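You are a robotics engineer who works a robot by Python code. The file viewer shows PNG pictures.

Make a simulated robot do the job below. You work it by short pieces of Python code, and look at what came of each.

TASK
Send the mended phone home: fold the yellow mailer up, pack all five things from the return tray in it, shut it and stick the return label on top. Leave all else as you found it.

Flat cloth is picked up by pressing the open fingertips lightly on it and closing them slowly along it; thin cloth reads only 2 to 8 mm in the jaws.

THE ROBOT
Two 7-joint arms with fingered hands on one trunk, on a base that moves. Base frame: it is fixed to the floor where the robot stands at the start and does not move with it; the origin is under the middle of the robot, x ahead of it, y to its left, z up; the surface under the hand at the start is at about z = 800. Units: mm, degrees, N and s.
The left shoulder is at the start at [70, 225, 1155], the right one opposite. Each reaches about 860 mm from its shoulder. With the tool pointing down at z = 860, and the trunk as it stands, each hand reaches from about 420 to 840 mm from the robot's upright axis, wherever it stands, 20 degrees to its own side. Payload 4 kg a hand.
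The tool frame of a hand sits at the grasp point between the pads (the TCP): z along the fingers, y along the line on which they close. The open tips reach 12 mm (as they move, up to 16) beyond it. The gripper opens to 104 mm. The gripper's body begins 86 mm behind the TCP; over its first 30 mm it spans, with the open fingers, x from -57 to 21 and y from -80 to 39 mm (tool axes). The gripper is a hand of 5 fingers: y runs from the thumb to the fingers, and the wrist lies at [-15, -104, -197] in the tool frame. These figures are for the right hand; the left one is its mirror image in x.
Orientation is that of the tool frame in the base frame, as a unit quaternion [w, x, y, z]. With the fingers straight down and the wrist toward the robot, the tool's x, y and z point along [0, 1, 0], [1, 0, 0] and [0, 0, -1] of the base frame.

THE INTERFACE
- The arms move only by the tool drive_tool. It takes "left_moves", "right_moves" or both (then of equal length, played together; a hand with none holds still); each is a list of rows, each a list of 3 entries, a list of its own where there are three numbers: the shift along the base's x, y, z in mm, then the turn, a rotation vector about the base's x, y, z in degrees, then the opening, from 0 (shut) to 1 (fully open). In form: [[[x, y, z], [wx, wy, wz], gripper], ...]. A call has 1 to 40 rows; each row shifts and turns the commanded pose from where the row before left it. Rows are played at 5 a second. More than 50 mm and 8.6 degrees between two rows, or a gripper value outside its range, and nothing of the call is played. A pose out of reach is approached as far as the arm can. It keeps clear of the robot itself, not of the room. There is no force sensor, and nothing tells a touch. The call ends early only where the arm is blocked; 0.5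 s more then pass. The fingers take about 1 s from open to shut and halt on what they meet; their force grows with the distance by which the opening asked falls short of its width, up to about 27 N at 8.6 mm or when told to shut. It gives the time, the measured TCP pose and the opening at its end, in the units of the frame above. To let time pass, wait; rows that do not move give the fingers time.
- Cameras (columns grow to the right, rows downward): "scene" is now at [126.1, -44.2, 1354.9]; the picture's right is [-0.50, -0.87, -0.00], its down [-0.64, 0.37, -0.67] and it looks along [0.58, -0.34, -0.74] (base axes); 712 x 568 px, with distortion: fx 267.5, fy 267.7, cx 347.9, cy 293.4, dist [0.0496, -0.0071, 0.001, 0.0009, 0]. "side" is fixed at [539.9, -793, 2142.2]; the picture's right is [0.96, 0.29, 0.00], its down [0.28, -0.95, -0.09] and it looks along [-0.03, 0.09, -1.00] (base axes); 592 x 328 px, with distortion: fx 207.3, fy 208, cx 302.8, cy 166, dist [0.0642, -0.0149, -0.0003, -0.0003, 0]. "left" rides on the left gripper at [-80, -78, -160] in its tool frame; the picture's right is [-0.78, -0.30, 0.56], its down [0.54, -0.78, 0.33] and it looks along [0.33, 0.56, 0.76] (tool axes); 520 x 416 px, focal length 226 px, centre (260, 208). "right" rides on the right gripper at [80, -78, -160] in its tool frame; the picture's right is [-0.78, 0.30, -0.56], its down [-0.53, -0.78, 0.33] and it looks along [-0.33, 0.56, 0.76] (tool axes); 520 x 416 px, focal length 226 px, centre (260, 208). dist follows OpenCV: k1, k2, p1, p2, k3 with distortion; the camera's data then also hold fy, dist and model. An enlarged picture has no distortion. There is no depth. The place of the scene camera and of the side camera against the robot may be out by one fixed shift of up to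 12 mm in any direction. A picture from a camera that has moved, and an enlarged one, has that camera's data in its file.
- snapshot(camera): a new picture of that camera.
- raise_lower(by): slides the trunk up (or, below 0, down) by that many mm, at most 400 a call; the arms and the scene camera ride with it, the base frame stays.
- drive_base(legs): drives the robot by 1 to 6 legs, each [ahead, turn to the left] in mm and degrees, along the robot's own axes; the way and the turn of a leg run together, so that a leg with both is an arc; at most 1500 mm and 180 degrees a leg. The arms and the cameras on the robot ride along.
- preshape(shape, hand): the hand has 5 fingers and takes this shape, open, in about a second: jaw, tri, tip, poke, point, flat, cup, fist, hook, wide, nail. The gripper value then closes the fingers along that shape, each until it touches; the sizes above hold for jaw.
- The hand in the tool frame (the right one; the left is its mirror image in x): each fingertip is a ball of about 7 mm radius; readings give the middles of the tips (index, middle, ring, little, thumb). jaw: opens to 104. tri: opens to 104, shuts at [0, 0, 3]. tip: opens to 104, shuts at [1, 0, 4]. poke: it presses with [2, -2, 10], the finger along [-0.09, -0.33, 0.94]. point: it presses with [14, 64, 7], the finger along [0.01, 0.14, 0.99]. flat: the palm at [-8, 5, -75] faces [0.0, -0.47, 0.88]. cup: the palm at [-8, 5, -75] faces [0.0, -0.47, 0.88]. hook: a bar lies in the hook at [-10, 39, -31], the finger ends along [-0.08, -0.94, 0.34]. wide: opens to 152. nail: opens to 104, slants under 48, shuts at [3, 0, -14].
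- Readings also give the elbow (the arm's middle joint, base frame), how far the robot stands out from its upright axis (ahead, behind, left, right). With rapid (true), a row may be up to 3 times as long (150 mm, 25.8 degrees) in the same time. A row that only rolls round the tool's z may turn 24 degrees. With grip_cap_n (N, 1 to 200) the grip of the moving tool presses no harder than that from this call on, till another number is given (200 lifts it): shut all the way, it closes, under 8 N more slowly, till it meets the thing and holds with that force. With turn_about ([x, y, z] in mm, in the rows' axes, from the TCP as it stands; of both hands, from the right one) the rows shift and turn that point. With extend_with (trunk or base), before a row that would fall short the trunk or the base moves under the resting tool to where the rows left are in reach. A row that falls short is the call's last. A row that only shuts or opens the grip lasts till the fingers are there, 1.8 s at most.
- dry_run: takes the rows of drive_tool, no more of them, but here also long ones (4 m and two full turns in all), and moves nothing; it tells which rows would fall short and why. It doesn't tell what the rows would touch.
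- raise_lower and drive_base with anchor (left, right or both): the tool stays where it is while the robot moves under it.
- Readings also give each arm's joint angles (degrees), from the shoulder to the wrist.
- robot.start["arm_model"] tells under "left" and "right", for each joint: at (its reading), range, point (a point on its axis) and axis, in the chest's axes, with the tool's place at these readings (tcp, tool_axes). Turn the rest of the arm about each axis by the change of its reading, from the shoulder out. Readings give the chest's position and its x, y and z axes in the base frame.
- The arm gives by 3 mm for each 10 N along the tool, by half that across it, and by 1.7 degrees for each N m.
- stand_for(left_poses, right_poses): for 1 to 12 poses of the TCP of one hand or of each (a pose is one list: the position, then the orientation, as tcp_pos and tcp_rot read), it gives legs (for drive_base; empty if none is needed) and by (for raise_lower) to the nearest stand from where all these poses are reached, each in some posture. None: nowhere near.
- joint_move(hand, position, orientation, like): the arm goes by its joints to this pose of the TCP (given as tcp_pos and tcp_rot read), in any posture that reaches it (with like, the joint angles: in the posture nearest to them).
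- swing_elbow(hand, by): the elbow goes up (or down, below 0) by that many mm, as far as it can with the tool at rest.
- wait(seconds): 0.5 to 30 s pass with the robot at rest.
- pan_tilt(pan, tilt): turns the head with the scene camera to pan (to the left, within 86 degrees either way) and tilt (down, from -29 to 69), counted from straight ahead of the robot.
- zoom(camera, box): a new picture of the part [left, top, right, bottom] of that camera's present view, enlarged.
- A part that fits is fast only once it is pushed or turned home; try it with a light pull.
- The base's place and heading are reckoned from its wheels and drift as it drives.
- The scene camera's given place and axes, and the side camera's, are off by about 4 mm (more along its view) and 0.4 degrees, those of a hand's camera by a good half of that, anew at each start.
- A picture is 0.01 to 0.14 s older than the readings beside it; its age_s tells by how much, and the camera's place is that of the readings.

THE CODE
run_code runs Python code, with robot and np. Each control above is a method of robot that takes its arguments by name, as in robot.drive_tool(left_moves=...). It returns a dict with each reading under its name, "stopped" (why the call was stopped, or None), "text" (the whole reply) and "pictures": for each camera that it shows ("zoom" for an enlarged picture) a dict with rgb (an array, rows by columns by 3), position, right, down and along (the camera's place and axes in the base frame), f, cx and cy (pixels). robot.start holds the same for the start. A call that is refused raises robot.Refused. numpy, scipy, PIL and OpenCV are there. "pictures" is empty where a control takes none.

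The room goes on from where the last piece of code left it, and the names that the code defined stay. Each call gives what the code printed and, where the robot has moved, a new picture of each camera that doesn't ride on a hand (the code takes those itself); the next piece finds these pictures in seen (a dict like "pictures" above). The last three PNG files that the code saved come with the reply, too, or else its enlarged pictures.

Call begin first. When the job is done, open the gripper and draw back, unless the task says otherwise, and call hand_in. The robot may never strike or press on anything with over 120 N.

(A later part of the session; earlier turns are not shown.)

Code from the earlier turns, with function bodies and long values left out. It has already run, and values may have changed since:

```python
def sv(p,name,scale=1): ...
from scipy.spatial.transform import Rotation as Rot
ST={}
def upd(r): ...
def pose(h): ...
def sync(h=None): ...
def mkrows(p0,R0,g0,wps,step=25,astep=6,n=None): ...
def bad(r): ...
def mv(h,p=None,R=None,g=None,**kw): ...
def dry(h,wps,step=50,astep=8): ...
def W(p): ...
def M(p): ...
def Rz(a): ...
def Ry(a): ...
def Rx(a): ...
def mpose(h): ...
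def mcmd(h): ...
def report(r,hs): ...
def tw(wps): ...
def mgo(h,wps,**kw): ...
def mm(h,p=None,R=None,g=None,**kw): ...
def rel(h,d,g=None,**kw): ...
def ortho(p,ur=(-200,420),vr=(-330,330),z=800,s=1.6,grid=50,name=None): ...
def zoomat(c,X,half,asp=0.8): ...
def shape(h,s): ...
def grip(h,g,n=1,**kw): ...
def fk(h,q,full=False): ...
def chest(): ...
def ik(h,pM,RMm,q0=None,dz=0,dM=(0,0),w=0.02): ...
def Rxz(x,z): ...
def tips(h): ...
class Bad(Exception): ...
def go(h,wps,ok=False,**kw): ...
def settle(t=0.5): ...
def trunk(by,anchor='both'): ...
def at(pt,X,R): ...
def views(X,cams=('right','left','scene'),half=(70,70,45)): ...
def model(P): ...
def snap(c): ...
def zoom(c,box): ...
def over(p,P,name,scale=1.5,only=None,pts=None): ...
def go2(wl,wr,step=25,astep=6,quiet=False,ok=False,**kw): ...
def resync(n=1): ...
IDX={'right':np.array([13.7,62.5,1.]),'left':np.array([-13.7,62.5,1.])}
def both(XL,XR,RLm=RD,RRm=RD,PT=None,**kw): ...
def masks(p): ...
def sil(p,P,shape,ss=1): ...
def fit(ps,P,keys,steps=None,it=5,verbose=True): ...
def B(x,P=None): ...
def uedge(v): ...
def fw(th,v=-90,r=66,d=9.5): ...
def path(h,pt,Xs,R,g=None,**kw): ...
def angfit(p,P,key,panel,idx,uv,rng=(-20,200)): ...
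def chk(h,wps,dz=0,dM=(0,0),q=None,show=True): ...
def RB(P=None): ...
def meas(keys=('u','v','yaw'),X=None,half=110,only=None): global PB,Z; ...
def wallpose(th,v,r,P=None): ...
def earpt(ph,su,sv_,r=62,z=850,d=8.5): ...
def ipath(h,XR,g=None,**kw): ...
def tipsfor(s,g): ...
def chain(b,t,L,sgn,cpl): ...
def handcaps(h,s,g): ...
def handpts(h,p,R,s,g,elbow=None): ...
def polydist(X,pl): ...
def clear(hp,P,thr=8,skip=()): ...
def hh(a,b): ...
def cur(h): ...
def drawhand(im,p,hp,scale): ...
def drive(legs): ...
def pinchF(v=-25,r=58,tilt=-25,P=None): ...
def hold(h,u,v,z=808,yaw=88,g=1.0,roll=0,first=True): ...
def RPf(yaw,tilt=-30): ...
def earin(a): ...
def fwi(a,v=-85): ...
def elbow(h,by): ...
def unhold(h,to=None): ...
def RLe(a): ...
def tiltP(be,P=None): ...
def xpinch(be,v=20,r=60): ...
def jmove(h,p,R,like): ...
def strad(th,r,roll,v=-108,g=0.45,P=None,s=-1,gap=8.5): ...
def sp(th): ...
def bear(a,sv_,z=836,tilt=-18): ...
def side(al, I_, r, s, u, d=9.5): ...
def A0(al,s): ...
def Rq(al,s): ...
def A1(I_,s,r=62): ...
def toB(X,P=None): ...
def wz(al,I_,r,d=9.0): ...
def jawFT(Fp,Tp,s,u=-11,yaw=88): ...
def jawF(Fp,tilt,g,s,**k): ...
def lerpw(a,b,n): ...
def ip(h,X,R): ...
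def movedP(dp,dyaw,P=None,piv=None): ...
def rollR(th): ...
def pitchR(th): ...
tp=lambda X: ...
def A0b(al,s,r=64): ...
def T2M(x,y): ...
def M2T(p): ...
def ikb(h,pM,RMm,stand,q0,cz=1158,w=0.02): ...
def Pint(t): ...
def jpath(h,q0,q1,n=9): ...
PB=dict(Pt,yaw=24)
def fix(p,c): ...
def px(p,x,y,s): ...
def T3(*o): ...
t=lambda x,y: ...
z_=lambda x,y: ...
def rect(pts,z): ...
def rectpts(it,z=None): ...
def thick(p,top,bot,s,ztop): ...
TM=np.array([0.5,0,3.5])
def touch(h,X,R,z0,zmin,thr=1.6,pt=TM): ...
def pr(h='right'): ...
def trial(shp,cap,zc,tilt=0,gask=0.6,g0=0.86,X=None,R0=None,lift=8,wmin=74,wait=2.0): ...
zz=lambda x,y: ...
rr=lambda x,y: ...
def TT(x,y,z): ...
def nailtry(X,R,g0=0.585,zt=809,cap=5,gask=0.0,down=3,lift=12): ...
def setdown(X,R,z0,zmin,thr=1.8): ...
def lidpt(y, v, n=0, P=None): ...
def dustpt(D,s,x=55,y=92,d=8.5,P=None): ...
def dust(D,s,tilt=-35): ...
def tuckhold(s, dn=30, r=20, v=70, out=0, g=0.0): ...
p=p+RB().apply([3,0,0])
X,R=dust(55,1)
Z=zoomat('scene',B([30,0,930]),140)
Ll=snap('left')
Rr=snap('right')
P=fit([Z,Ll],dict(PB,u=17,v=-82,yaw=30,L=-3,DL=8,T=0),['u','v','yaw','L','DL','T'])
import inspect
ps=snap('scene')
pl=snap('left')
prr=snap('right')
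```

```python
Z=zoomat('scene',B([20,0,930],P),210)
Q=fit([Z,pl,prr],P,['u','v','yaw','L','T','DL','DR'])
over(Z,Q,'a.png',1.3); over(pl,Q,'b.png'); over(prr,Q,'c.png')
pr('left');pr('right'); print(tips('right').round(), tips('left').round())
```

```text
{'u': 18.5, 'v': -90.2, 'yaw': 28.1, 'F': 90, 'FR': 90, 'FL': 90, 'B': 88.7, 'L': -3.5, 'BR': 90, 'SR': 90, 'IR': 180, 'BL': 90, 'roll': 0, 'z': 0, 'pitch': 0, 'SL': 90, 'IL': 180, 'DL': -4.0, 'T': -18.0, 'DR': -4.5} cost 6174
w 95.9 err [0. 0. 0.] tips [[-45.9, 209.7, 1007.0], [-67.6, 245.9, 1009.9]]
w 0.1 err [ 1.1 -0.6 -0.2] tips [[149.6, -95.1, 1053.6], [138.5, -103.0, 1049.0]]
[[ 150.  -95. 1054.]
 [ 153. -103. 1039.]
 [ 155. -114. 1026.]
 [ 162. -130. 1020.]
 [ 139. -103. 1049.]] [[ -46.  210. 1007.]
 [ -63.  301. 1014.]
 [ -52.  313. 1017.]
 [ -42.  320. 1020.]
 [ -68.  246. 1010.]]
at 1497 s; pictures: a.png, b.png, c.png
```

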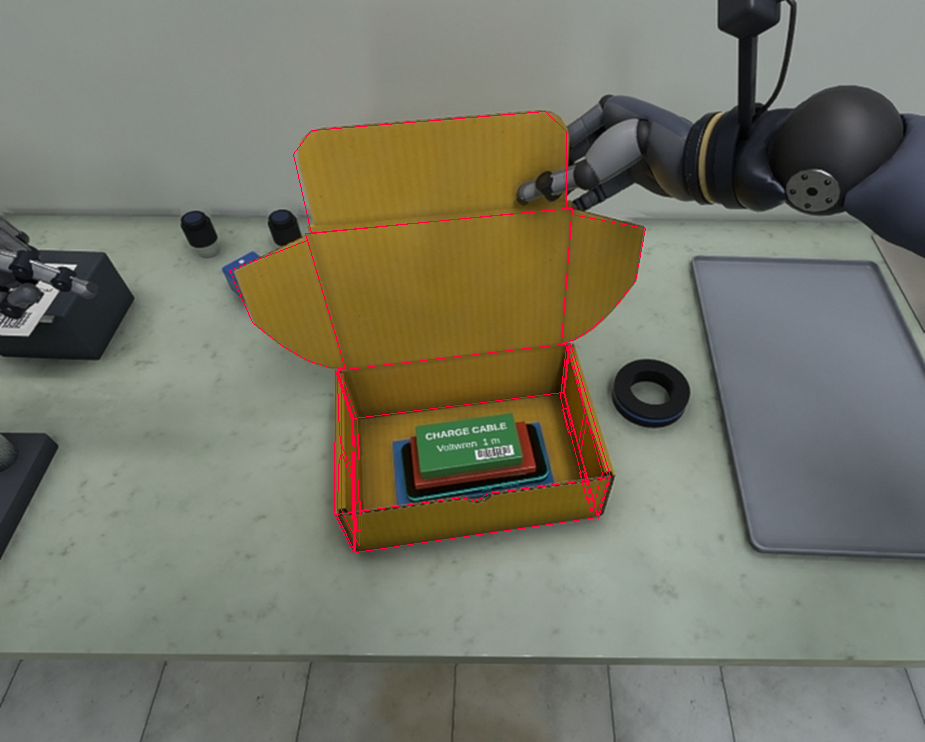

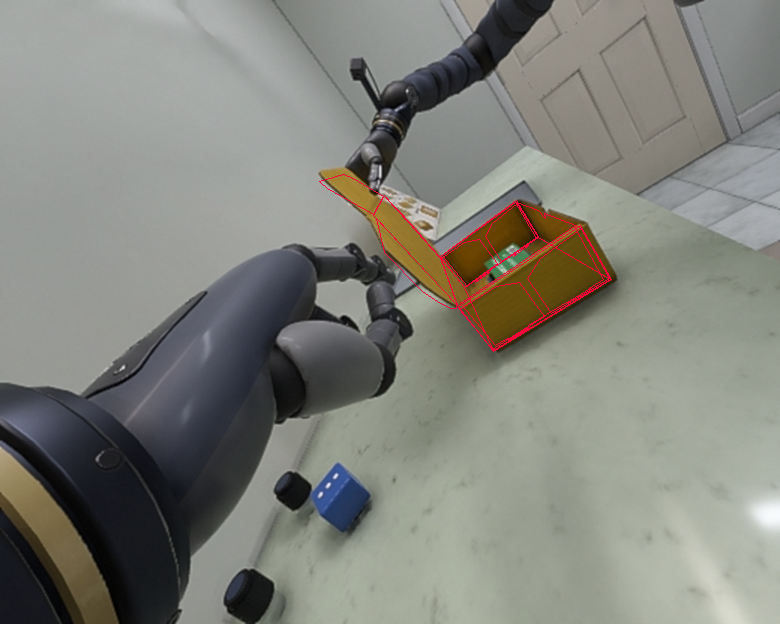

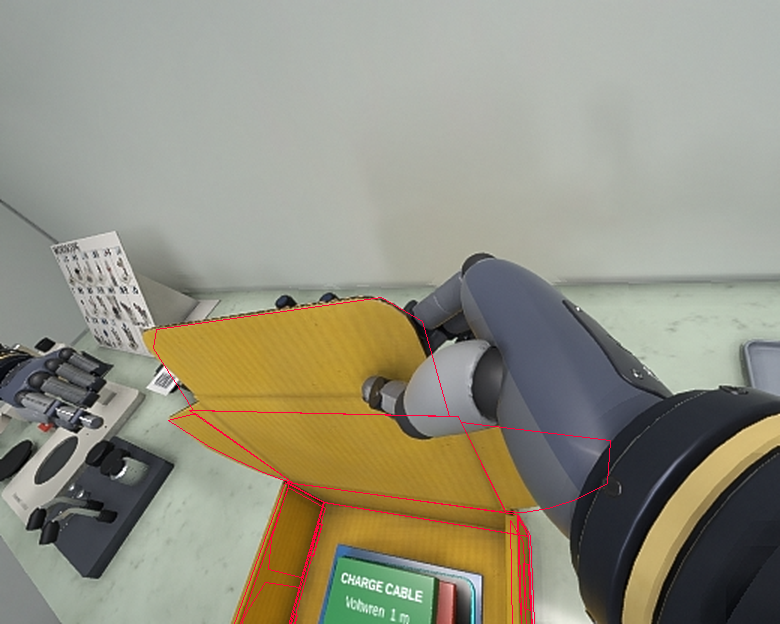

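```python
PB=dict(Q); PB.update(L=-5.5,T=-12,DL=0,DR=0)
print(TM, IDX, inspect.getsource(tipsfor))
def Rlid(P=None):
    P=P or PB; return RB(P)*Ry(90-P['B']-P.get('L',0))
def Rfl(psi,s,dn=35,P=None):
    zt=np.array([0,-s*np.cos(np.radians(dn)),-np.sin(np.radians(dn))]); y=np.array([1.,0,0]); x=np.cross(y,zt)
    return Rlid(P)*Rz(s*psi)*Rot.from_matrix(np.c_[x,y,zt])
def flp(D,psi,s,x=48,y=106,dn=35,g=0,out=0,P=None):
    R=Rfl(psi,s,dn,P); return at(TM,dustpt(D,s,x,y,0,P),R)-R.apply([0,0,out]),R,g
print(toB(tips('right')[[0,1,2,4]],PB).round(1), toB(lidpt(172,-67),PB))
for dn in (25,35,50):
    print('dn',dn); q=None
    for D,psi in [(0,0),(5,20),(30,38),(60,58),(90,75),(120,80)]:
        w=flp(D,psi,1,dn=dn)
        q,e,pts=ik('left',w[0],w[1],q0=q)
        Pq=dict(PB,DL=D); hp=handpts('left',w[0],w[1],'jaw',0.0,pts[0])
        print(D,psi,w[0].round(),q.astype(int),e,pts[0],pts[1],clear(hp,Pq,6,skip=('DL',)),hh(hp,handpts('right',*mpose('right'),'jaw',0.0)))
print(ST.keys())
```

```text
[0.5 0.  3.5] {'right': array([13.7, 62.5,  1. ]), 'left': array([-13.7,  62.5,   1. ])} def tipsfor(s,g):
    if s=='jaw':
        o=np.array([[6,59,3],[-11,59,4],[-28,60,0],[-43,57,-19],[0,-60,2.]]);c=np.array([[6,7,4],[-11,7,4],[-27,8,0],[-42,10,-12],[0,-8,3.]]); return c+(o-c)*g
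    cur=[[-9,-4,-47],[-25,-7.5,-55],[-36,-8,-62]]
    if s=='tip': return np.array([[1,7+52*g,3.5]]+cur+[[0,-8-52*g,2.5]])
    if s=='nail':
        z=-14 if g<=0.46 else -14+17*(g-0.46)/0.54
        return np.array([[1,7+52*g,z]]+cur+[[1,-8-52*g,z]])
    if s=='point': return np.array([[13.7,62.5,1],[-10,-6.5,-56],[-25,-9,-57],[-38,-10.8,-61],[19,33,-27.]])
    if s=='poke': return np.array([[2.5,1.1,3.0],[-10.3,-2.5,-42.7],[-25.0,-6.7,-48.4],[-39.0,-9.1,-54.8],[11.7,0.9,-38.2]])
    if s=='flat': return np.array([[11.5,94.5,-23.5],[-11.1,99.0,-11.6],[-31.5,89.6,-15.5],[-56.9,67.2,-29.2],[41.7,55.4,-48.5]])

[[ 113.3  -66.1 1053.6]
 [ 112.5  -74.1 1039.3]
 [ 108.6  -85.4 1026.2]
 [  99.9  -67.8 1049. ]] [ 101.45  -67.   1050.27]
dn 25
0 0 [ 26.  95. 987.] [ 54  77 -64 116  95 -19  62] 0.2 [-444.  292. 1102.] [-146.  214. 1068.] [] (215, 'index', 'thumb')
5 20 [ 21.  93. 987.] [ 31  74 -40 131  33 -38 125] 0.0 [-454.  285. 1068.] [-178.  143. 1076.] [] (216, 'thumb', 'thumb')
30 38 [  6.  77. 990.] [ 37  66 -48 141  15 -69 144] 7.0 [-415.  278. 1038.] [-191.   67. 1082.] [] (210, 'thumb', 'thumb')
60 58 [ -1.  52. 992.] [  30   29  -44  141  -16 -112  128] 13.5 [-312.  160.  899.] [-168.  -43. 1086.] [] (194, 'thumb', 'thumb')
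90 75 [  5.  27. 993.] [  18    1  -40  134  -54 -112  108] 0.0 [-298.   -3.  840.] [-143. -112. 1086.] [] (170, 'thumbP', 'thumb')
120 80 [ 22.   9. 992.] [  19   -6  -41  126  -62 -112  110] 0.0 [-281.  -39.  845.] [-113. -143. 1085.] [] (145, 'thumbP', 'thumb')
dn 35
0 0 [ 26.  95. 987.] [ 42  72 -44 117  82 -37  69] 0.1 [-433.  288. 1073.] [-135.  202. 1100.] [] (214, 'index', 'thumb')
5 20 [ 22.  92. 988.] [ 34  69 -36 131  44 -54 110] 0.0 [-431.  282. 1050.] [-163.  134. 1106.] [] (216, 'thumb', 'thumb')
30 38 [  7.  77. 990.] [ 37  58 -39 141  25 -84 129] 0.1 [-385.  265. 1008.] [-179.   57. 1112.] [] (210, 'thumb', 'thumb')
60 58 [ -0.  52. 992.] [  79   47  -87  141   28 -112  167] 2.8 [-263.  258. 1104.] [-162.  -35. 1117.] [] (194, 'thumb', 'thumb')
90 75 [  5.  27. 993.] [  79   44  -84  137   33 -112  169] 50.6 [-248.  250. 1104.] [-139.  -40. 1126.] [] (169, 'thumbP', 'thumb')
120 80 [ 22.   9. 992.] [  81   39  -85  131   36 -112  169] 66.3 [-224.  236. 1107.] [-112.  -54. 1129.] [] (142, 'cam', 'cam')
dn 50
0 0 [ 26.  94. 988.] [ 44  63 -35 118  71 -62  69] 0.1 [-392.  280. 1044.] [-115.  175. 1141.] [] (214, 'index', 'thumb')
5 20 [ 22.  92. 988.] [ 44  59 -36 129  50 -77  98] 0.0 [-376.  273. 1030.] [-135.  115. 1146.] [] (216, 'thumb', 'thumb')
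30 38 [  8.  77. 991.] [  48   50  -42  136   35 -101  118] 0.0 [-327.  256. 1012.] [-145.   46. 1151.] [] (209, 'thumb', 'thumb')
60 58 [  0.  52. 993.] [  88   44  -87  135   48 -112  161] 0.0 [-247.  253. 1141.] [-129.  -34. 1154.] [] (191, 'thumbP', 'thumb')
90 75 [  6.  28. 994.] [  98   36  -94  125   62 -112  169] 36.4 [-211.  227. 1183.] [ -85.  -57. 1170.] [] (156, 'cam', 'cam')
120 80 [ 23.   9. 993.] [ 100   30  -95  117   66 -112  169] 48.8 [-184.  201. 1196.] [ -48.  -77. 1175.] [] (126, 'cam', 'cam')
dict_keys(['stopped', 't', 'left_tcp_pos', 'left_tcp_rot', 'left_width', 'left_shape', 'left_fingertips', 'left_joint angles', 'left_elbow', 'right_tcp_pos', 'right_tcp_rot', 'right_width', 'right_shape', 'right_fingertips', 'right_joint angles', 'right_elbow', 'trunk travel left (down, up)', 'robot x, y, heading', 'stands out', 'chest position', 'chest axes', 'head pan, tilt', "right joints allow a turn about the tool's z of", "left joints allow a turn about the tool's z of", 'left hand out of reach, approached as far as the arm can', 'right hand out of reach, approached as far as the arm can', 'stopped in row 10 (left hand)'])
at 1497 s; pictures: none, as the robot has not moved
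```

```python
def standB(du,dv,dh,P=None):
    P=P or PB; X=B([du,dv,0],P); return (X[0],X[1],P['yaw']+dh)
qL=np.array(ST['left_joint angles']); qR=np.array(ST['right_joint angles']); print(qL,qR)
seq=[(0,0),(5,20),(18,29),(30,38),(45,48),(60,58),(75,68),(90,76),(120,80)]
for (du,dv,dh) in [(-457,42,-8.6),(-560,42,-8.6),(-560,0,0),(-620,0,0),(-540,-100,10),(-580,-100,10),(-520,-200,20),(-560,-120,0),(-500,-150,0)]:
  for cz in (1150,):
    st=standB(du,dv,dh); q=qL; out=[]
    for D,psi in seq:
        w=flp(D,psi,1,dn=30); q,e,pts=ikb('left',w[0],w[1],st,q,cz); out.append((e,int(q[3]),int(q[5]),int(q[6])))
    w=tuckhold(-1); qr,er,ptr=ikb('right',w[0],w[1],st,qR,cz)
    print((du,dv,dh),'T',M2T(np.r_[st[:2],0]).round()[:2],out[0],out[3],out[5],out[7],out[8],q,pts[0],'| R',er,qr)
```

```text
[ 58.3  68.2 -56.6  63.9 150.6 -90.9 -92.4] [ 81.1  49.  -80.9 108.3  71.1 -28.2  85.9]
(-457, 42, -8.6) T [-469. -126.] (0.1, 117, -29, 67) (3.7, 141, -77, 134) (8.2, 141, -112, 169) (54.5, 139, -112, 169) (67.9, 134, -112, 169) [  71   40  -81  134   20 -112  169] [-241.  236. 1066.] | R 0.0 [ 78  48 -77 104  89 -29  65]
(-560, 42, -8.6) T [-570. -143.] (0.1, 93, -27, 45) (0.0, 121, -64, 135) (0.0, 124, -98, 148) (15.4, 117, -112, 169) (26.9, 112, -112, 169) [  79   30  -86  112   24 -112  169] [-279.  154. 1095.] | R 0.0 [ 74  32 -66  77  99 -39  43]
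(-560, 0, 0) T [-564. -184.] (0.1, 83, -29, 28) (0.0, 114, -57, 130) (0.0, 119, -90, 146) (0.0, 112, -112, 165) (8.2, 107, -112, 169) [  80   22  -88  107   23 -112  169] [-296.  116. 1098.] | R 0.0 [ 77  44 -73  88  92 -32  58]
(-620, 0, 0) T [-623. -194.] (0.0, 64, -34, 14) (0.0, 101, -49, 129) (0.0, 106, -80, 148) (0.0, 100, -103, 158) (0.0, 93, -107, 160) [  76   18  -80   93   15 -107  160] [-335.   67. 1074.] | R 0.0 [ 75  33 -65  69  99 -38  42]
(-540, -100, 10) T [-527. -279.] (0.0, 68, -42, 11) (26.0, 104, 19, 28) (68.6, 115, 48, 29) (0.0, 115, 94, -83) (0.0, 110, 95, -79) [ 30  -8 -28 110 142  95 -79] [-320. -146.  876.] | R 0.0 [ 80  50 -79 102  62 -30  95]
(-580, -100, 10) T [-567. -286.] (0.0, 53, -48, 7) (21.3, 95, 14, 33) (68.9, 105, 40, 35) (0.1, 106, 95, -68) (0.0, 101, 98, -65) [ 41   2 -37 101 155  98 -65] [-348.  -90.  913.] | R 0.0 [ 82  46 -81  92  73 -28  83]
(-520, -200, 20) T [-491. -375.] (0.0, 40, -63, -1) (0.1, 95, -25, 104) (0.0, 109, -56, 140) (0.0, 112, -85, 156) (0.0, 110, -92, 159) [ 82  30 -89 110  21 -92 159] [-378.    7. 1108.] | R 0.0 [ 73  50 -72 110  42 -42 114]
(-560, -120, 0) T [-544. -302.] (0.0, 70, -45, 10) (0.0, 110, -37, 122) (0.0, 121, -70, 147) (0.0, 120, -100, 159) (0.0, 116, -107, 161) [  74   41  -80  116   18 -107  161] [-334.   68. 1079.] | R 0.0 [ 83  29 -82  85  72 -28  84]
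(-500, -150, 0) T [-480. -322.] (0.0, 82, -45, 10) (0.0, 120, -34, 122) (0.0, 132, -69, 148) (0.0, 133, -103, 159) (0.0, 130, -112, 161) [  68   49  -76  130   16 -112  161] [-317.   84. 1068.] | R 0.0 [ 79  30 -78  99  52 -36 102]
at 1497 s; pictures: none, as the robot has not moved
```

```python
mir=np.array([1,1,1,1,1,1,1])
for (du,dv,dh) in [(-630,-27,0),(-630,27,0),(-670,27,0)]:
  for cz in (1100,1150,1230):
   for dn in (15,30):
    st=standB(du,dv,dh); q=qL; out=[]
    w=flp(0,0,1,dn=dn,out=50); q,e,pts=ikb('left',w[0],w[1],st,q,cz); out.append((e,int(q[3]),int(q[5]),int(q[6])))
    for D,psi in seq:
        w=flp(D,psi,1,dn=dn); q,e,pts=ikb('left',w[0],w[1],st,q,cz); out.append((e,int(q[3]),int(q[5]),int(q[6])))
    w=tuckhold(-1); qr,er,ptr=ikb('right',w[0],w[1],st,qR,cz)
    print((du,dv),cz,dn,[o[2] for o in out],max(o[0] for o in out),q,pts[0],'| R',er,qr)
```

```text
(-630, -27) 1100 15 [-49, -41, -3, 15, 28, 41, 54, 84, 90, 93] 62.2 [ 43   3 -37  99 145  93 -53] [-362.  -63.  869.] | R 0.0 [ 81  29 -66  66  97 -41  47]
(-630, -27) 1100 30 [-52, -44, -27, -35, -46, -61, -76, -90, -99, -104] 0.1 [  89   22  -88   94   29 -104  163] [-341.   61. 1094.] | R 0.0 [ 81  29 -66  66  97 -41  47]
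(-630, -27) 1150 15 [-49, -41, -2, 16, 33, 45, 58, 59, 63, 68] 29.7 [ 26 -20 -14  97 123  68 -67] [-377. -211.  882.] | R 0.0 [ 76  29 -66  66  97 -37  44]
(-630, -27) 1150 30 [-48, -41, -23, -33, -45, -61, -76, -90, -100, -104] 0.1 [  76   22  -80   94   16 -104  159] [-346.   54. 1077.] | R 0.0 [ 76  29 -66  66  97 -37  44]
(-630, -27) 1230 15 [-52, -44, -5, 13, 33, 49, 52, 58, 63, 67] 16.5 [ 22 -10 -21  91 124  67 -52] [-413. -172.  938.] | R 0.0 [ 68  27 -64  63  98 -33  35]
(-630, -27) 1230 30 [-46, -39, -19, -30, -43, -58, -72, -86, -95, -99] 0.1 [ 55  17 -65  90  -6 -99 149] [-369.   16. 1052.] | R 0.0 [ 68  27 -64  63  98 -33  35]
(-630, 27) 1100 15 [-40, -32, -26, -37, -50, -65, -80, -92, -101, -104] 0.1 [  59    8  -59   93  -19 -104  147] [-354.   30.  939.] | R 0.0 [ 79  33 -62  65 101 -45  40]
(-630, 27) 1100 30 [-44, -37, -31, -41, -53, -68, -82, -95, -104, -107] 0.1 [  86   13  -85   88   26 -107  162] [-332.   70. 1081.] | R 0.0 [ 79  33 -62  65 101 -45  40]
(-630, 27) 1150 15 [-39, -32, 5, 24, 37, 49, 67, 74, 79, 82] 40.1 [ 34 -11 -31  91 128  82 -53] [-389. -108.  892.] | R 0.0 [ 74  33 -61  65 102 -42  36]
(-630, 27) 1150 30 [-40, -34, -29, -40, -53, -68, -82, -95, -104, -107] 0.1 [  74   12  -78   87   12 -107  157] [-339.   61. 1064.] | R 0.0 [ 74  33 -61  65 102 -42  36]
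(-630, 27) 1230 15 [-42, -36, 3, 21, 43, 49, 63, 75, 83, 86] 17.5 [ 37   1 -48  85 139  86 -33] [-406.  -40.  973.] | R 0.0 [ 65  31 -58  62 103 -38  27]
(-630, 27) 1230 30 [-38, -31, 6, 20, 29, 40, 72, 78, 83, 85] 54.4 [ 33 -13 -28  83 132  85 -59] [-387. -119.  972.] | R 0.0 [ 65  31 -58  62 103 -38  27]
(-670, 27) 1100 15 [-49, -41, -1, 16, 27, 37, 48, 83, 90, 93] 72.7 [ 53  -1 -44  83 149  93 -43] [-381.  -41.  911.] | R 0.0 [ 81  24 -57  48 103 -50  29]
(-670, 27) 1100 30 [-52, -45, -20, -30, -43, -57, -71, -84, -92, -95] 0.1 [ 96  10 -99  78  38 -95 167] [-358.   37. 1132.] | R 0.0 [ 81  24 -57  48 103 -50  29]
(-670, 27) 1150 15 [-50, -42, -1, 18, 32, 42, 62, 68, 74, 77] 38.9 [ 38 -14 -26  81 128  77 -52] [-402. -129.  911.] | R 0.1 [ 76  24 -56  48 104 -47  25]
(-670, 27) 1150 30 [-49, -42, -23, -33, -46, -60, -75, -87, -96, -99] 0.1 [ 80  10 -84  77  18 -99 159] [-361.   35. 1093.] | R 0.1 [ 76  24 -56  48 104 -47  25]
(-670, 27) 1230 15 [-59, -49, -4, 15, 37, 44, 57, 68, 75, 78] 19.5 [ 39  -4 -41  75 136  78 -34] [-421.  -79.  983.] | R 0.1 [ 68  22 -53  44 105 -44  15]
(-670, 27) 1230 30 [-49, -42, -21, -32, -44, -58, -72, -84, -92, -94] 0.1 [ 59   6 -66  73  -6 -94 150] [-381.   -2. 1069.] | R 0.1 [ 68  22 -53  44 105 -44  15]
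at 1497 s; pictures: none, as the robot has not moved
```

```python
p,R=mcmd('right'); print(p, (R*tuckhold(-1,)[1].inv()).as_rotvec(degrees=True))
grip('right',0,2,grip_cap_n=27)
mm('right',p+[-1,-15,0],Rz(-3)*R,0,step=4,astep=1)
upd(robot.wait(seconds=1)); pr('right')
Z=zoomat('scene',B([20,0,930]),210); pl=snap('left')
Q=fit([Z,pl],PB,['u','v','yaw','L','T']); over(Z,Q,'a.png',1.2)
```

```text
[ 145.94 -102.16 1051.45] [ 0.    0.   -6.66]
right pM [ 145.2 -117.7 1050.5] err [ 0.3 -0.5 -0.9] rerr [ 0.2 -0.  -0.1] w 0.1 j [ 79  52 -79 112  64 -30  94]
w 0.1 err [ 0.  -0.5 -0.7] tips [[147.3, -109.4, 1054.4], [137.7, -116.9, 1049.5]]
{'u': 23.0, 'v': -90.2, 'yaw': 21.5, 'F': 90, 'FR': 90, 'FL': 90, 'B': 88.7, 'L': -5.5, 'BR': 90, 'SR': 90, 'IR': 180, 'BL': 90, 'roll': 0, 'z': 0, 'pitch': 0, 'SL': 90, 'IL': 180, 'DL': 0, 'T': -5.0, 'DR': 0} cost 1920
at 1500 s; pictures: scene, side, a.png
```

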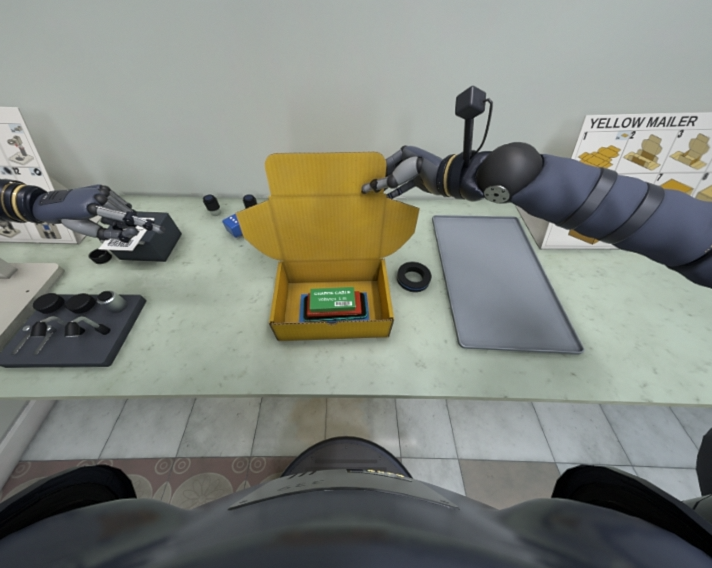

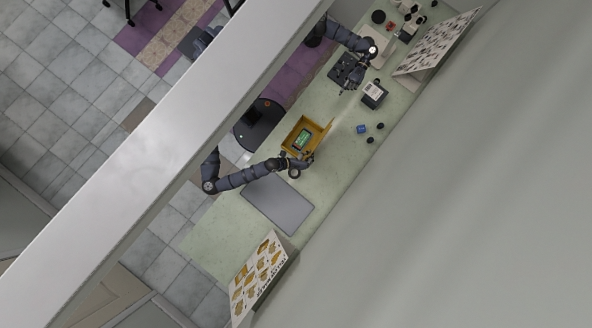

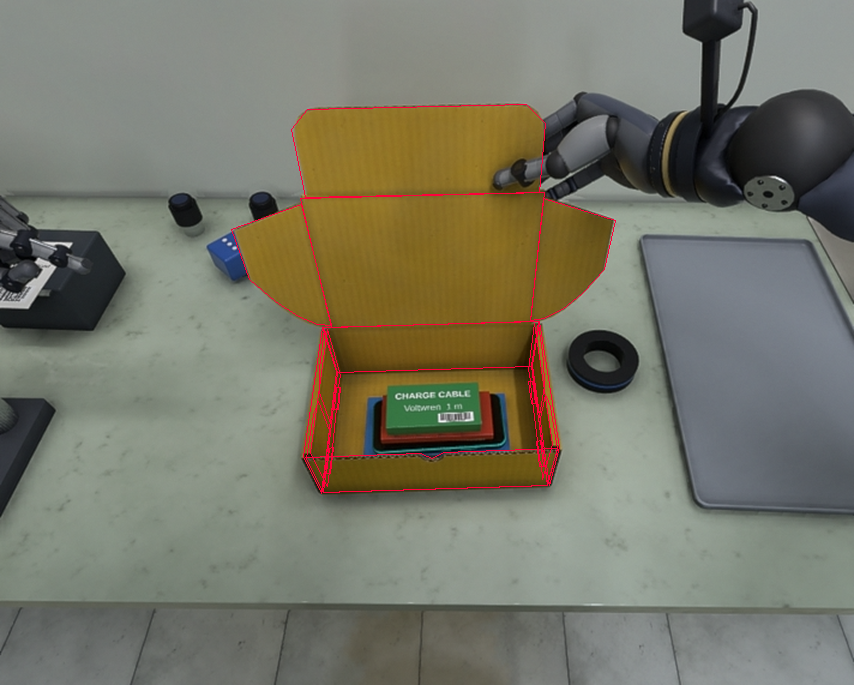

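```python
PB=dict(Q)
p0,R0=mcmd('right')
r=upd(robot.drive_base(legs=[[-175,0]],anchor='right')); print(r['stopped'],ST['robot x, y, heading'])
upd(robot.wait(seconds=1)); sync()
print(mpose('right')[0]-p0,(mpose('right')[1]*R0.inv()).as_rotvec(degrees=True), ST['right_joint angles'])
shape('left','jaw')
upd(robot.pan_tilt(pan=0,tilt=42))
Z=zoomat('scene',B([20,0,930]),210); pl=snap('left'); prr=snap('right')
Q=fit([Z,pl,prr],PB,['u','v','yaw','L','T']); over(Z,Q,'a.png',1.2); over(pl,Q,'b.png')
print(mpose('left')[0],ST['left_joint angles'], M(chest()[0]))
```

```text
None [-141.7, -316.6, -20.6]
[ 3.74 -0.76 -1.85] [ 0.21 -0.08 -0.03] [79.1, 28.0, -71.6, 62.6, 102.3, -34.3, 41.4]
{'u': 23.0, 'v': -86.8, 'yaw': 20.7, 'F': 90, 'FR': 90, 'FL': 90, 'B': 88.7, 'L': -5.5, 'BR': 90, 'SR': 90, 'IR': 180, 'BL': 90, 'roll': 0, 'z': 0, 'pitch': 0, 'SL': 90, 'IL': 180, 'DL': 0, 'T': -5.5, 'DR': 0} cost 6214
[-217.69  202.96  969.6 ] [58.6, 68.2, -57.9, 63.7, 151.1, -90.7, -93.1] [-567.11 -325.87 1152.  ]
at 1508 s; pictures: scene, side, a.png, b.png
```

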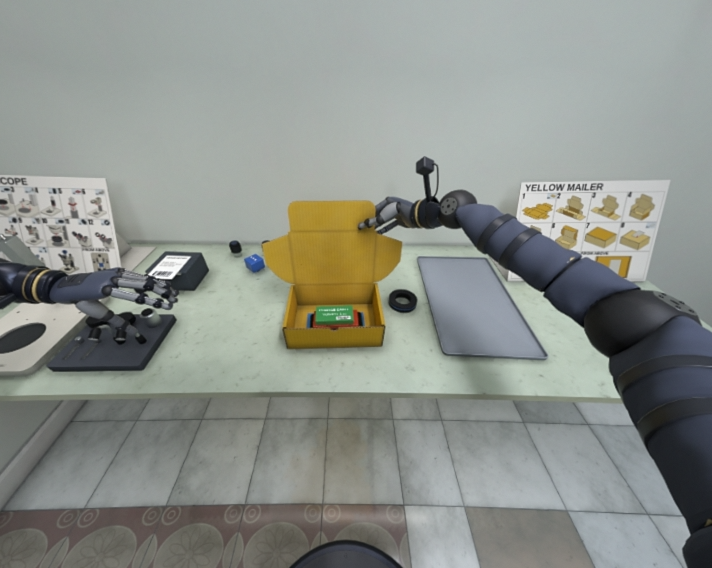

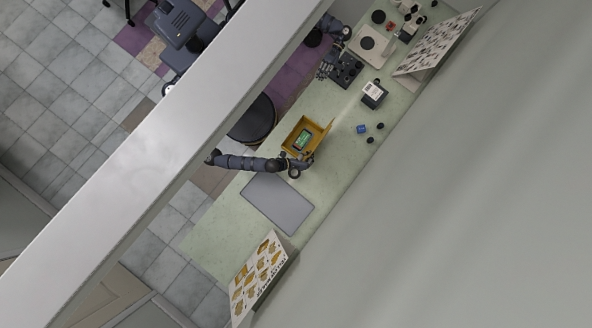

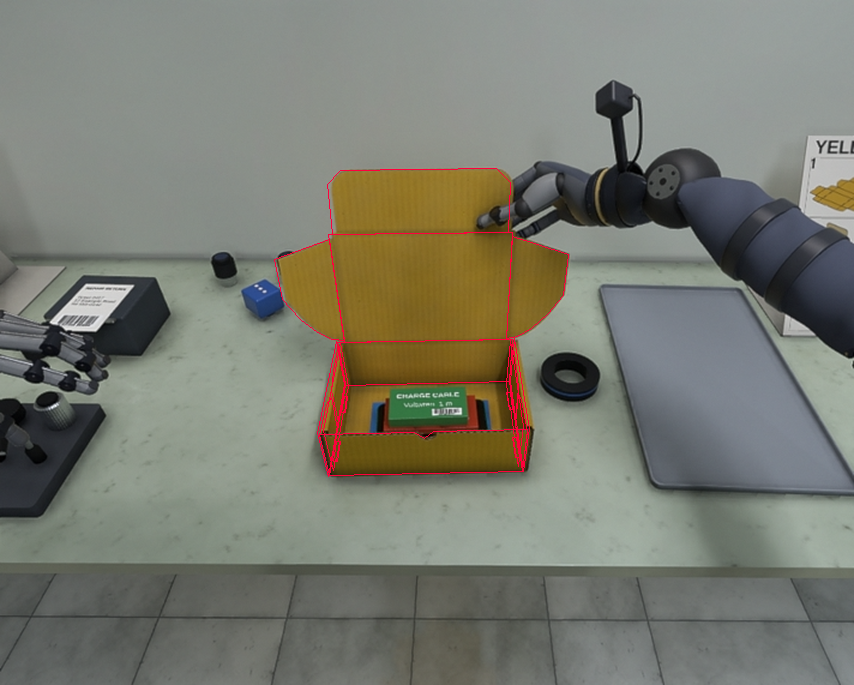

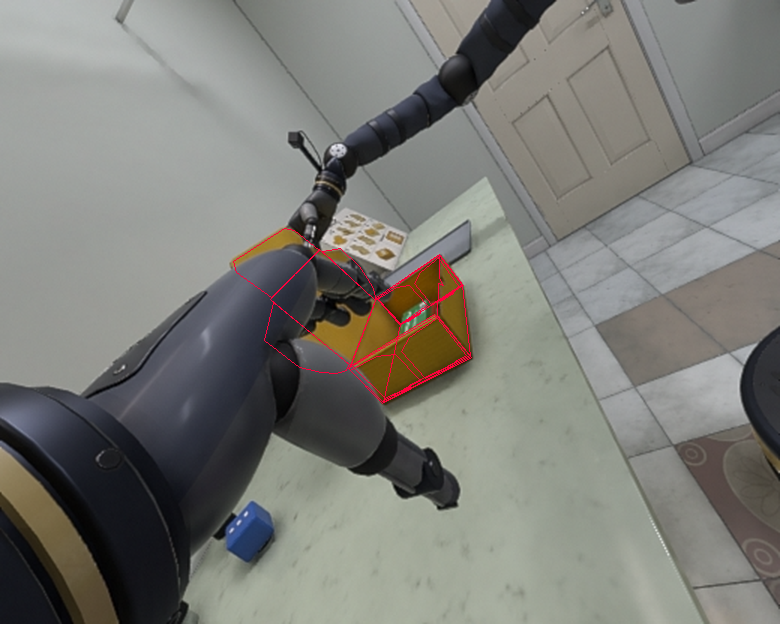

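```python
PB=dict(Q); PB['u']+=1.5
w=flp(0,0,1,dn=30,out=55,g=0.45)
p,R=mcmd('left')
from scipy.spatial.transform import Slerp
sl=Slerp([0,1],Rot.concatenate([R,w[1]]))
wps=[(p+(w[0]-p)*t+[0,0,25*np.sin(np.pi*t)],sl(t),1-0.55*t) for t in (0.25,0.5,0.75,1)]
chk('left',wps)
dry('left',tw(wps))
```

```text
left [-153.  188.  998.] [ 64  63 -61  62 151 -79 -68] 0.0 elbow [-524.  230. 1090.] wrist [-247.  371. 1086.]
left [ -88.  172. 1017.] [ 70  58 -66  61 148 -67 -42] 0.0 elbow [-492.  225. 1096.] wrist [-205.  344. 1099.]
left [ -23.  157. 1021.] [ 76  52 -73  58 143 -55 -16] 0.0 elbow [-456.  215. 1107.] wrist [-161.  311. 1107.]
left [  42.  142. 1014.] [ 83  44 -83  51 138 -48  12] 0.0 elbow [-408.  194. 1123.] wrist [-109.  276. 1112.]
every row is in reach
left fingertips at the last pose, as now bent (base frame): [[676.0, -371.0, 1012.0], [678.0, -364.0, 997.0], [680.0, -353.0, 983.0], [684.0, -329.0, 981.0], [567.0, -328.0, 1021.0]]
at 1508 s; pictures: scene, side
```

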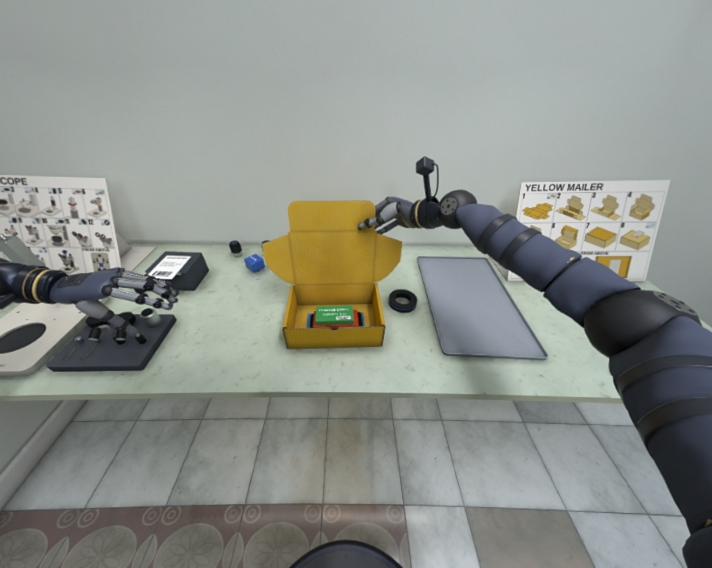

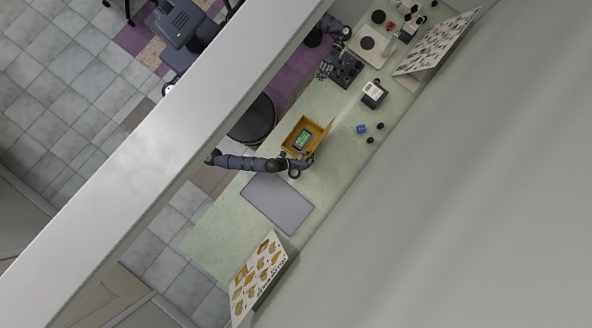

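```python
mgo('left',wps,step=25,astep=6)
upd(robot.wait(seconds=0.5))
Z=zoomat('scene',B([60,60,980]),160); pl=snap('left'); prr=snap('right')
over(Z,PB,'a.png',1.2,pts=tips('left')); over(pl,PB,'b.png',pts=tips('left'))
rest=[flp(D,psi,1,dn=30) for D,psi in seq]
dry('left',tw(rest))
```

```text
left pM [  44.2  142.2 1015.1] err [2.4 0.3 0.9] rerr [ 0.1 -0.1 -0.2] w 46.9 j [ 78  42 -72  50 128 -51  15]
every row is in reach
left fingertips at the last pose, as now bent (base frame): [[560.0, -424.0, 995.0], [551.0, -419.0, 981.0], [541.0, -412.0, 970.0], [524.0, -401.0, 965.0], [526.0, -475.0, 992.0]]
at 1512 s; pictures: scene, side, a.png, b.png
```

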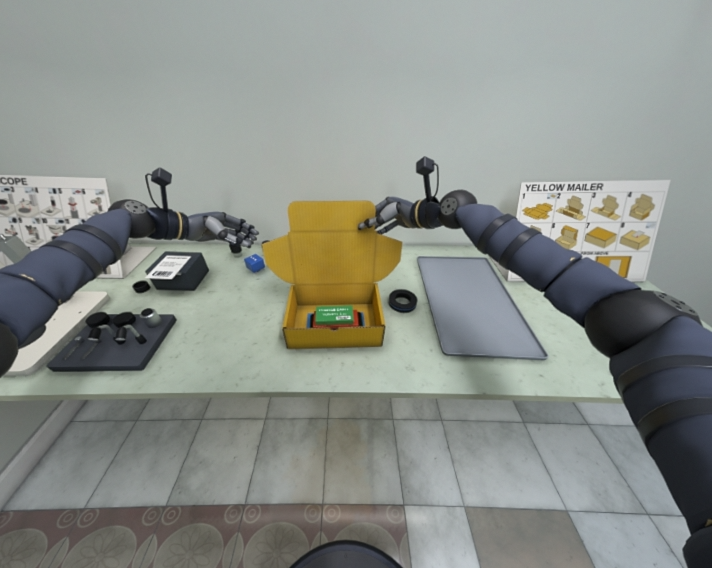

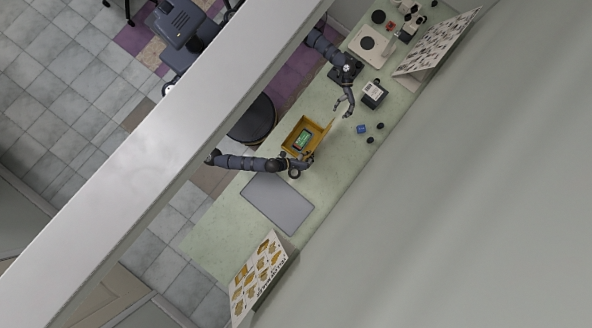

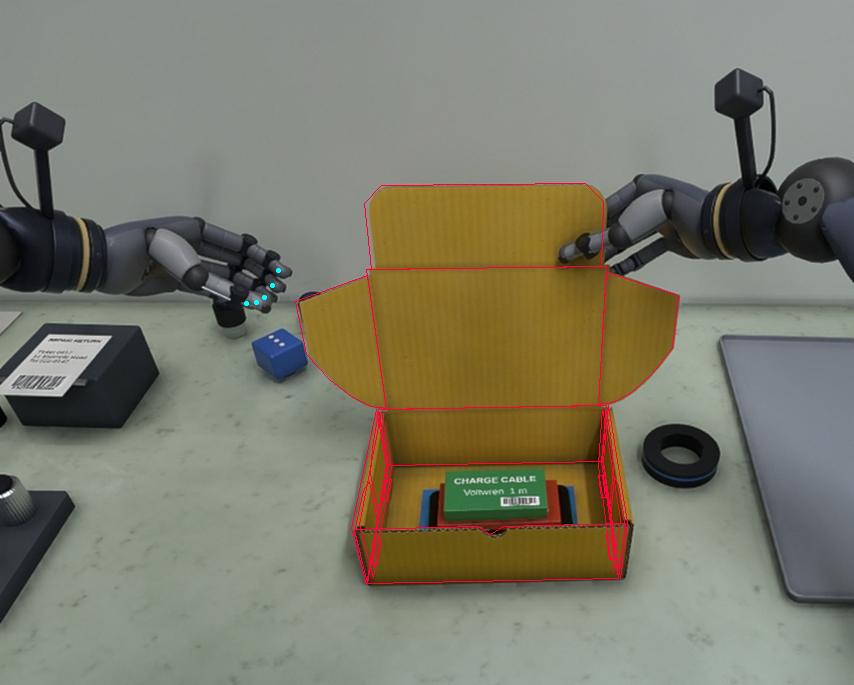

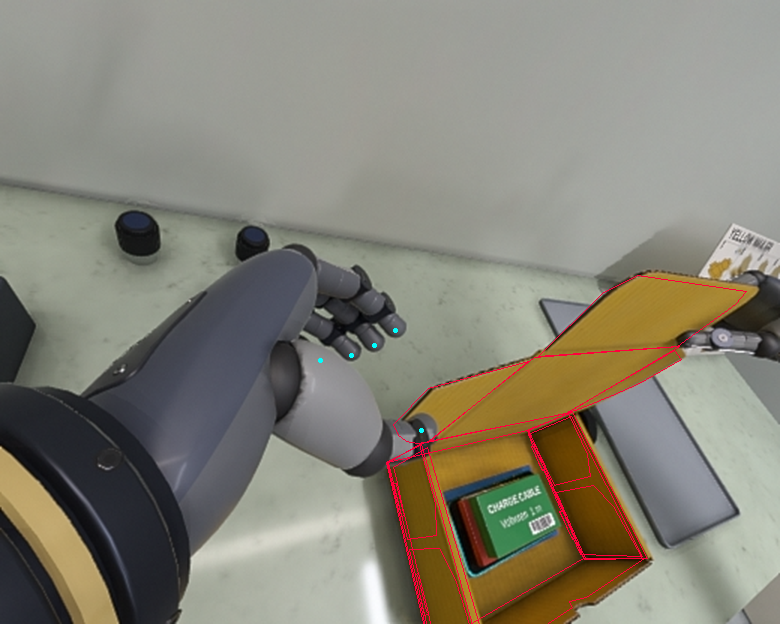

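```python
sync('left')
mgo('left',[flp(0,0,1,dn=30,g=0.45)],step=10)
grip('left',0,2,grip_cap_n=27); pr('left')
mgo('left',[flp(D,psi,1,dn=30) for D,psi in [(4,12),(10,22),(20,31),(30,39)]],step=3,astep=3)
upd(robot.wait(seconds=0.5)); pr('left'); pr('right')
def look(keys=('u','v','yaw','L','DL'),X=None,half=190,cams=('left','right')):
    global Z,pl,prr
    Z=zoomat('scene',B([30,0,950]) if X is None else X,half); pl=snap('left'); prr=snap('right')
    Q=fit([Z]+[{'left':pl,'right':prr}[c] for c in cams],PB,list(keys)) if keys else PB
    over(Z,Q,'a.png',1.2); over(pl,Q,'b.png'); over(prr,Q,'c.png'); return Q
PB['DL']=25; Q=look()
```

```text
left pM [ 54.6  94.7 987.1] err [-1.1 -1.5  0.2] rerr [ 0.1 -0.1 -0.2] w 46.9 j [ 76  42 -75  58 127 -43  18]
w 0.0 err [ 0.8 -1.2  0.2] tips [[64.7, 90.6, 990.9], [51.1, 90.8, 987.7]]
left pM [ 33.8  81.7 990.1] err [-0.5  1.2  0.1] rerr [ 0.2 -0.3  0. ] w 0.0 j [ 87  50 -96  98  33 -42 139]
w 0.0 err [-0.6  1.1  0.1] tips [[40.2, 80.8, 991.8], [31.4, 72.7, 989.1]]
w 0.1 err [-2.   1.6  0.8] tips [[148.2, -109.4, 1053.6], [137.9, -115.9, 1048.6]]
{'u': 23.0, 'v': -84.8, 'yaw': 19.9, 'F': 90, 'FR': 90, 'FL': 90, 'B': 88.7, 'L': -5.5, 'BR': 90, 'SR': 90, 'IR': 180, 'BL': 90, 'roll': 0, 'z': 0, 'pitch': 0, 'SL': 90, 'IL': 180, 'DL': 33.0, 'T': -5.5, 'DR': 0} cost 7047
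at 1520 s; pictures: scene, side, a.png, b.png, c.png
```

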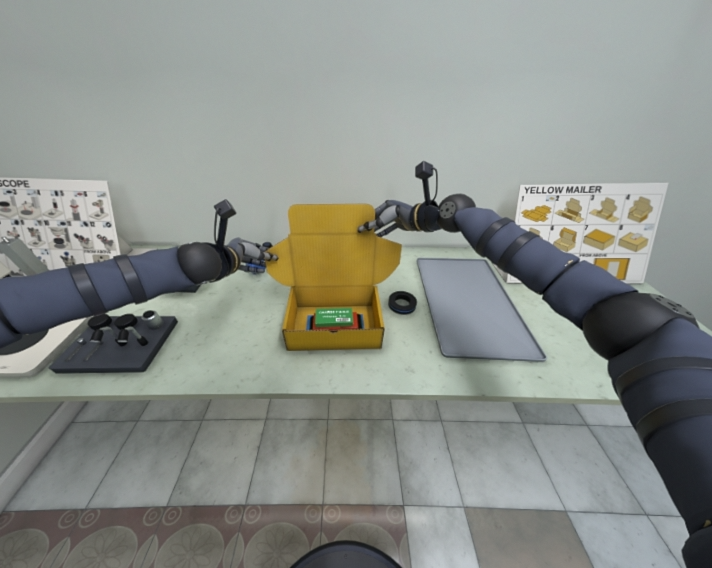

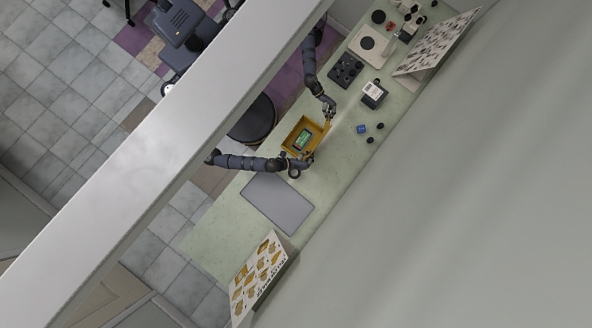

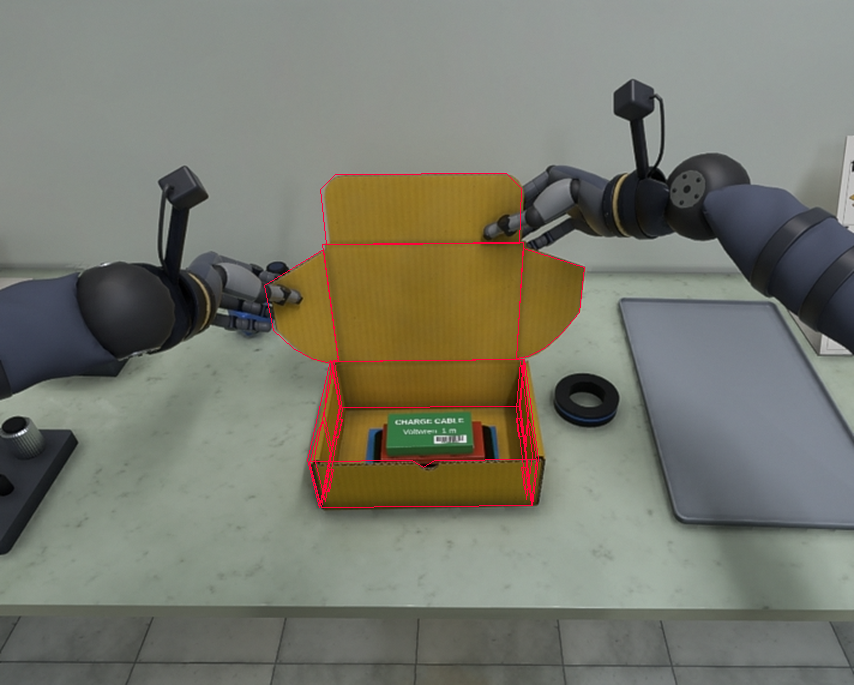

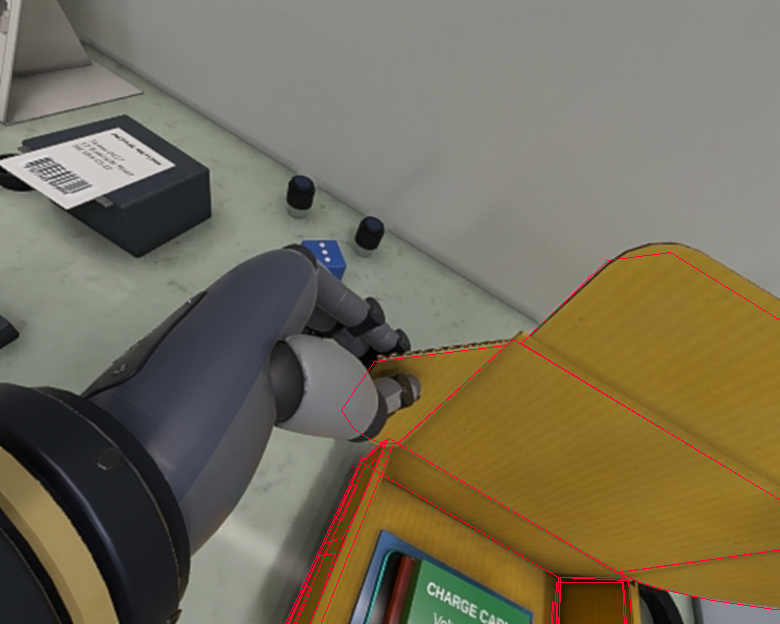

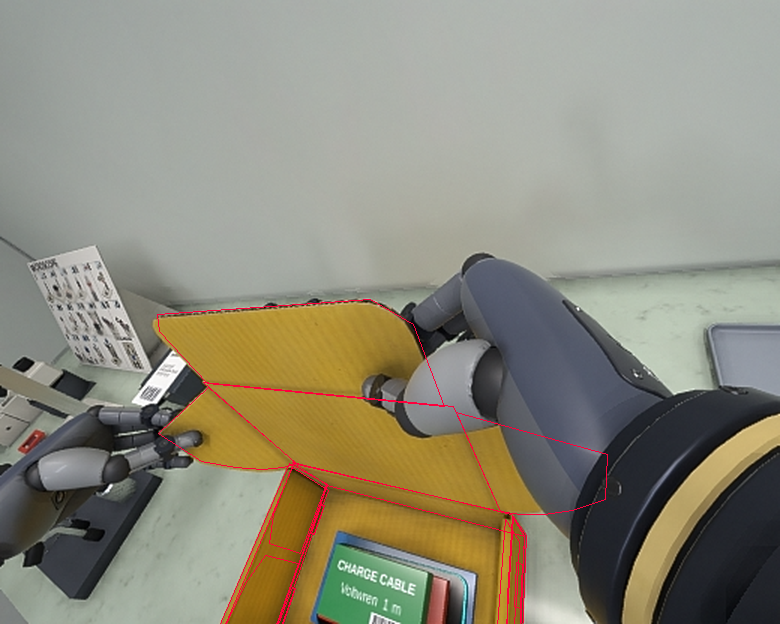

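```python
mgo('left',[flp(D,psi,1,dn=30) for D,psi in [(40,46),(50,54),(60,61),(70,68),(80,74),(90,80)]],step=4,astep=3)
upd(robot.wait(seconds=0.5)); pr('left'); pr('right')
PB['DL']=88; Q=look()
```

```text
left pM [ 22.7  32.5 993.4] err [-3.6  1.2  0.5] rerr [-0.1 -0.   0.2] w 0.0 j [  77   26  -84   96   18 -103  162]
w 0.0 err [-3.6  1.1  0.6] tips [[28.4, 39.2, 996.0], [26.3, 25.5, 991.7]]
w 0.1 err [-1.9 -1.3 -0.1] tips [[148.3, -112.3, 1052.7], [138.0, -118.8, 1047.6]]
{'u': 21.2, 'v': -88.8, 'yaw': 20.7, 'F': 90, 'FR': 90, 'FL': 90, 'B': 88.7, 'L': -5.5, 'BR': 90, 'SR': 90, 'IR': 180, 'BL': 90, 'roll': 0, 'z': 0, 'pitch': 0, 'SL': 90, 'IL': 180, 'DL': 86.5, 'T': -5.5, 'DR': 0} cost 8587
at 1524 s; pictures: scene, side, a.png, b.png, c.png
```

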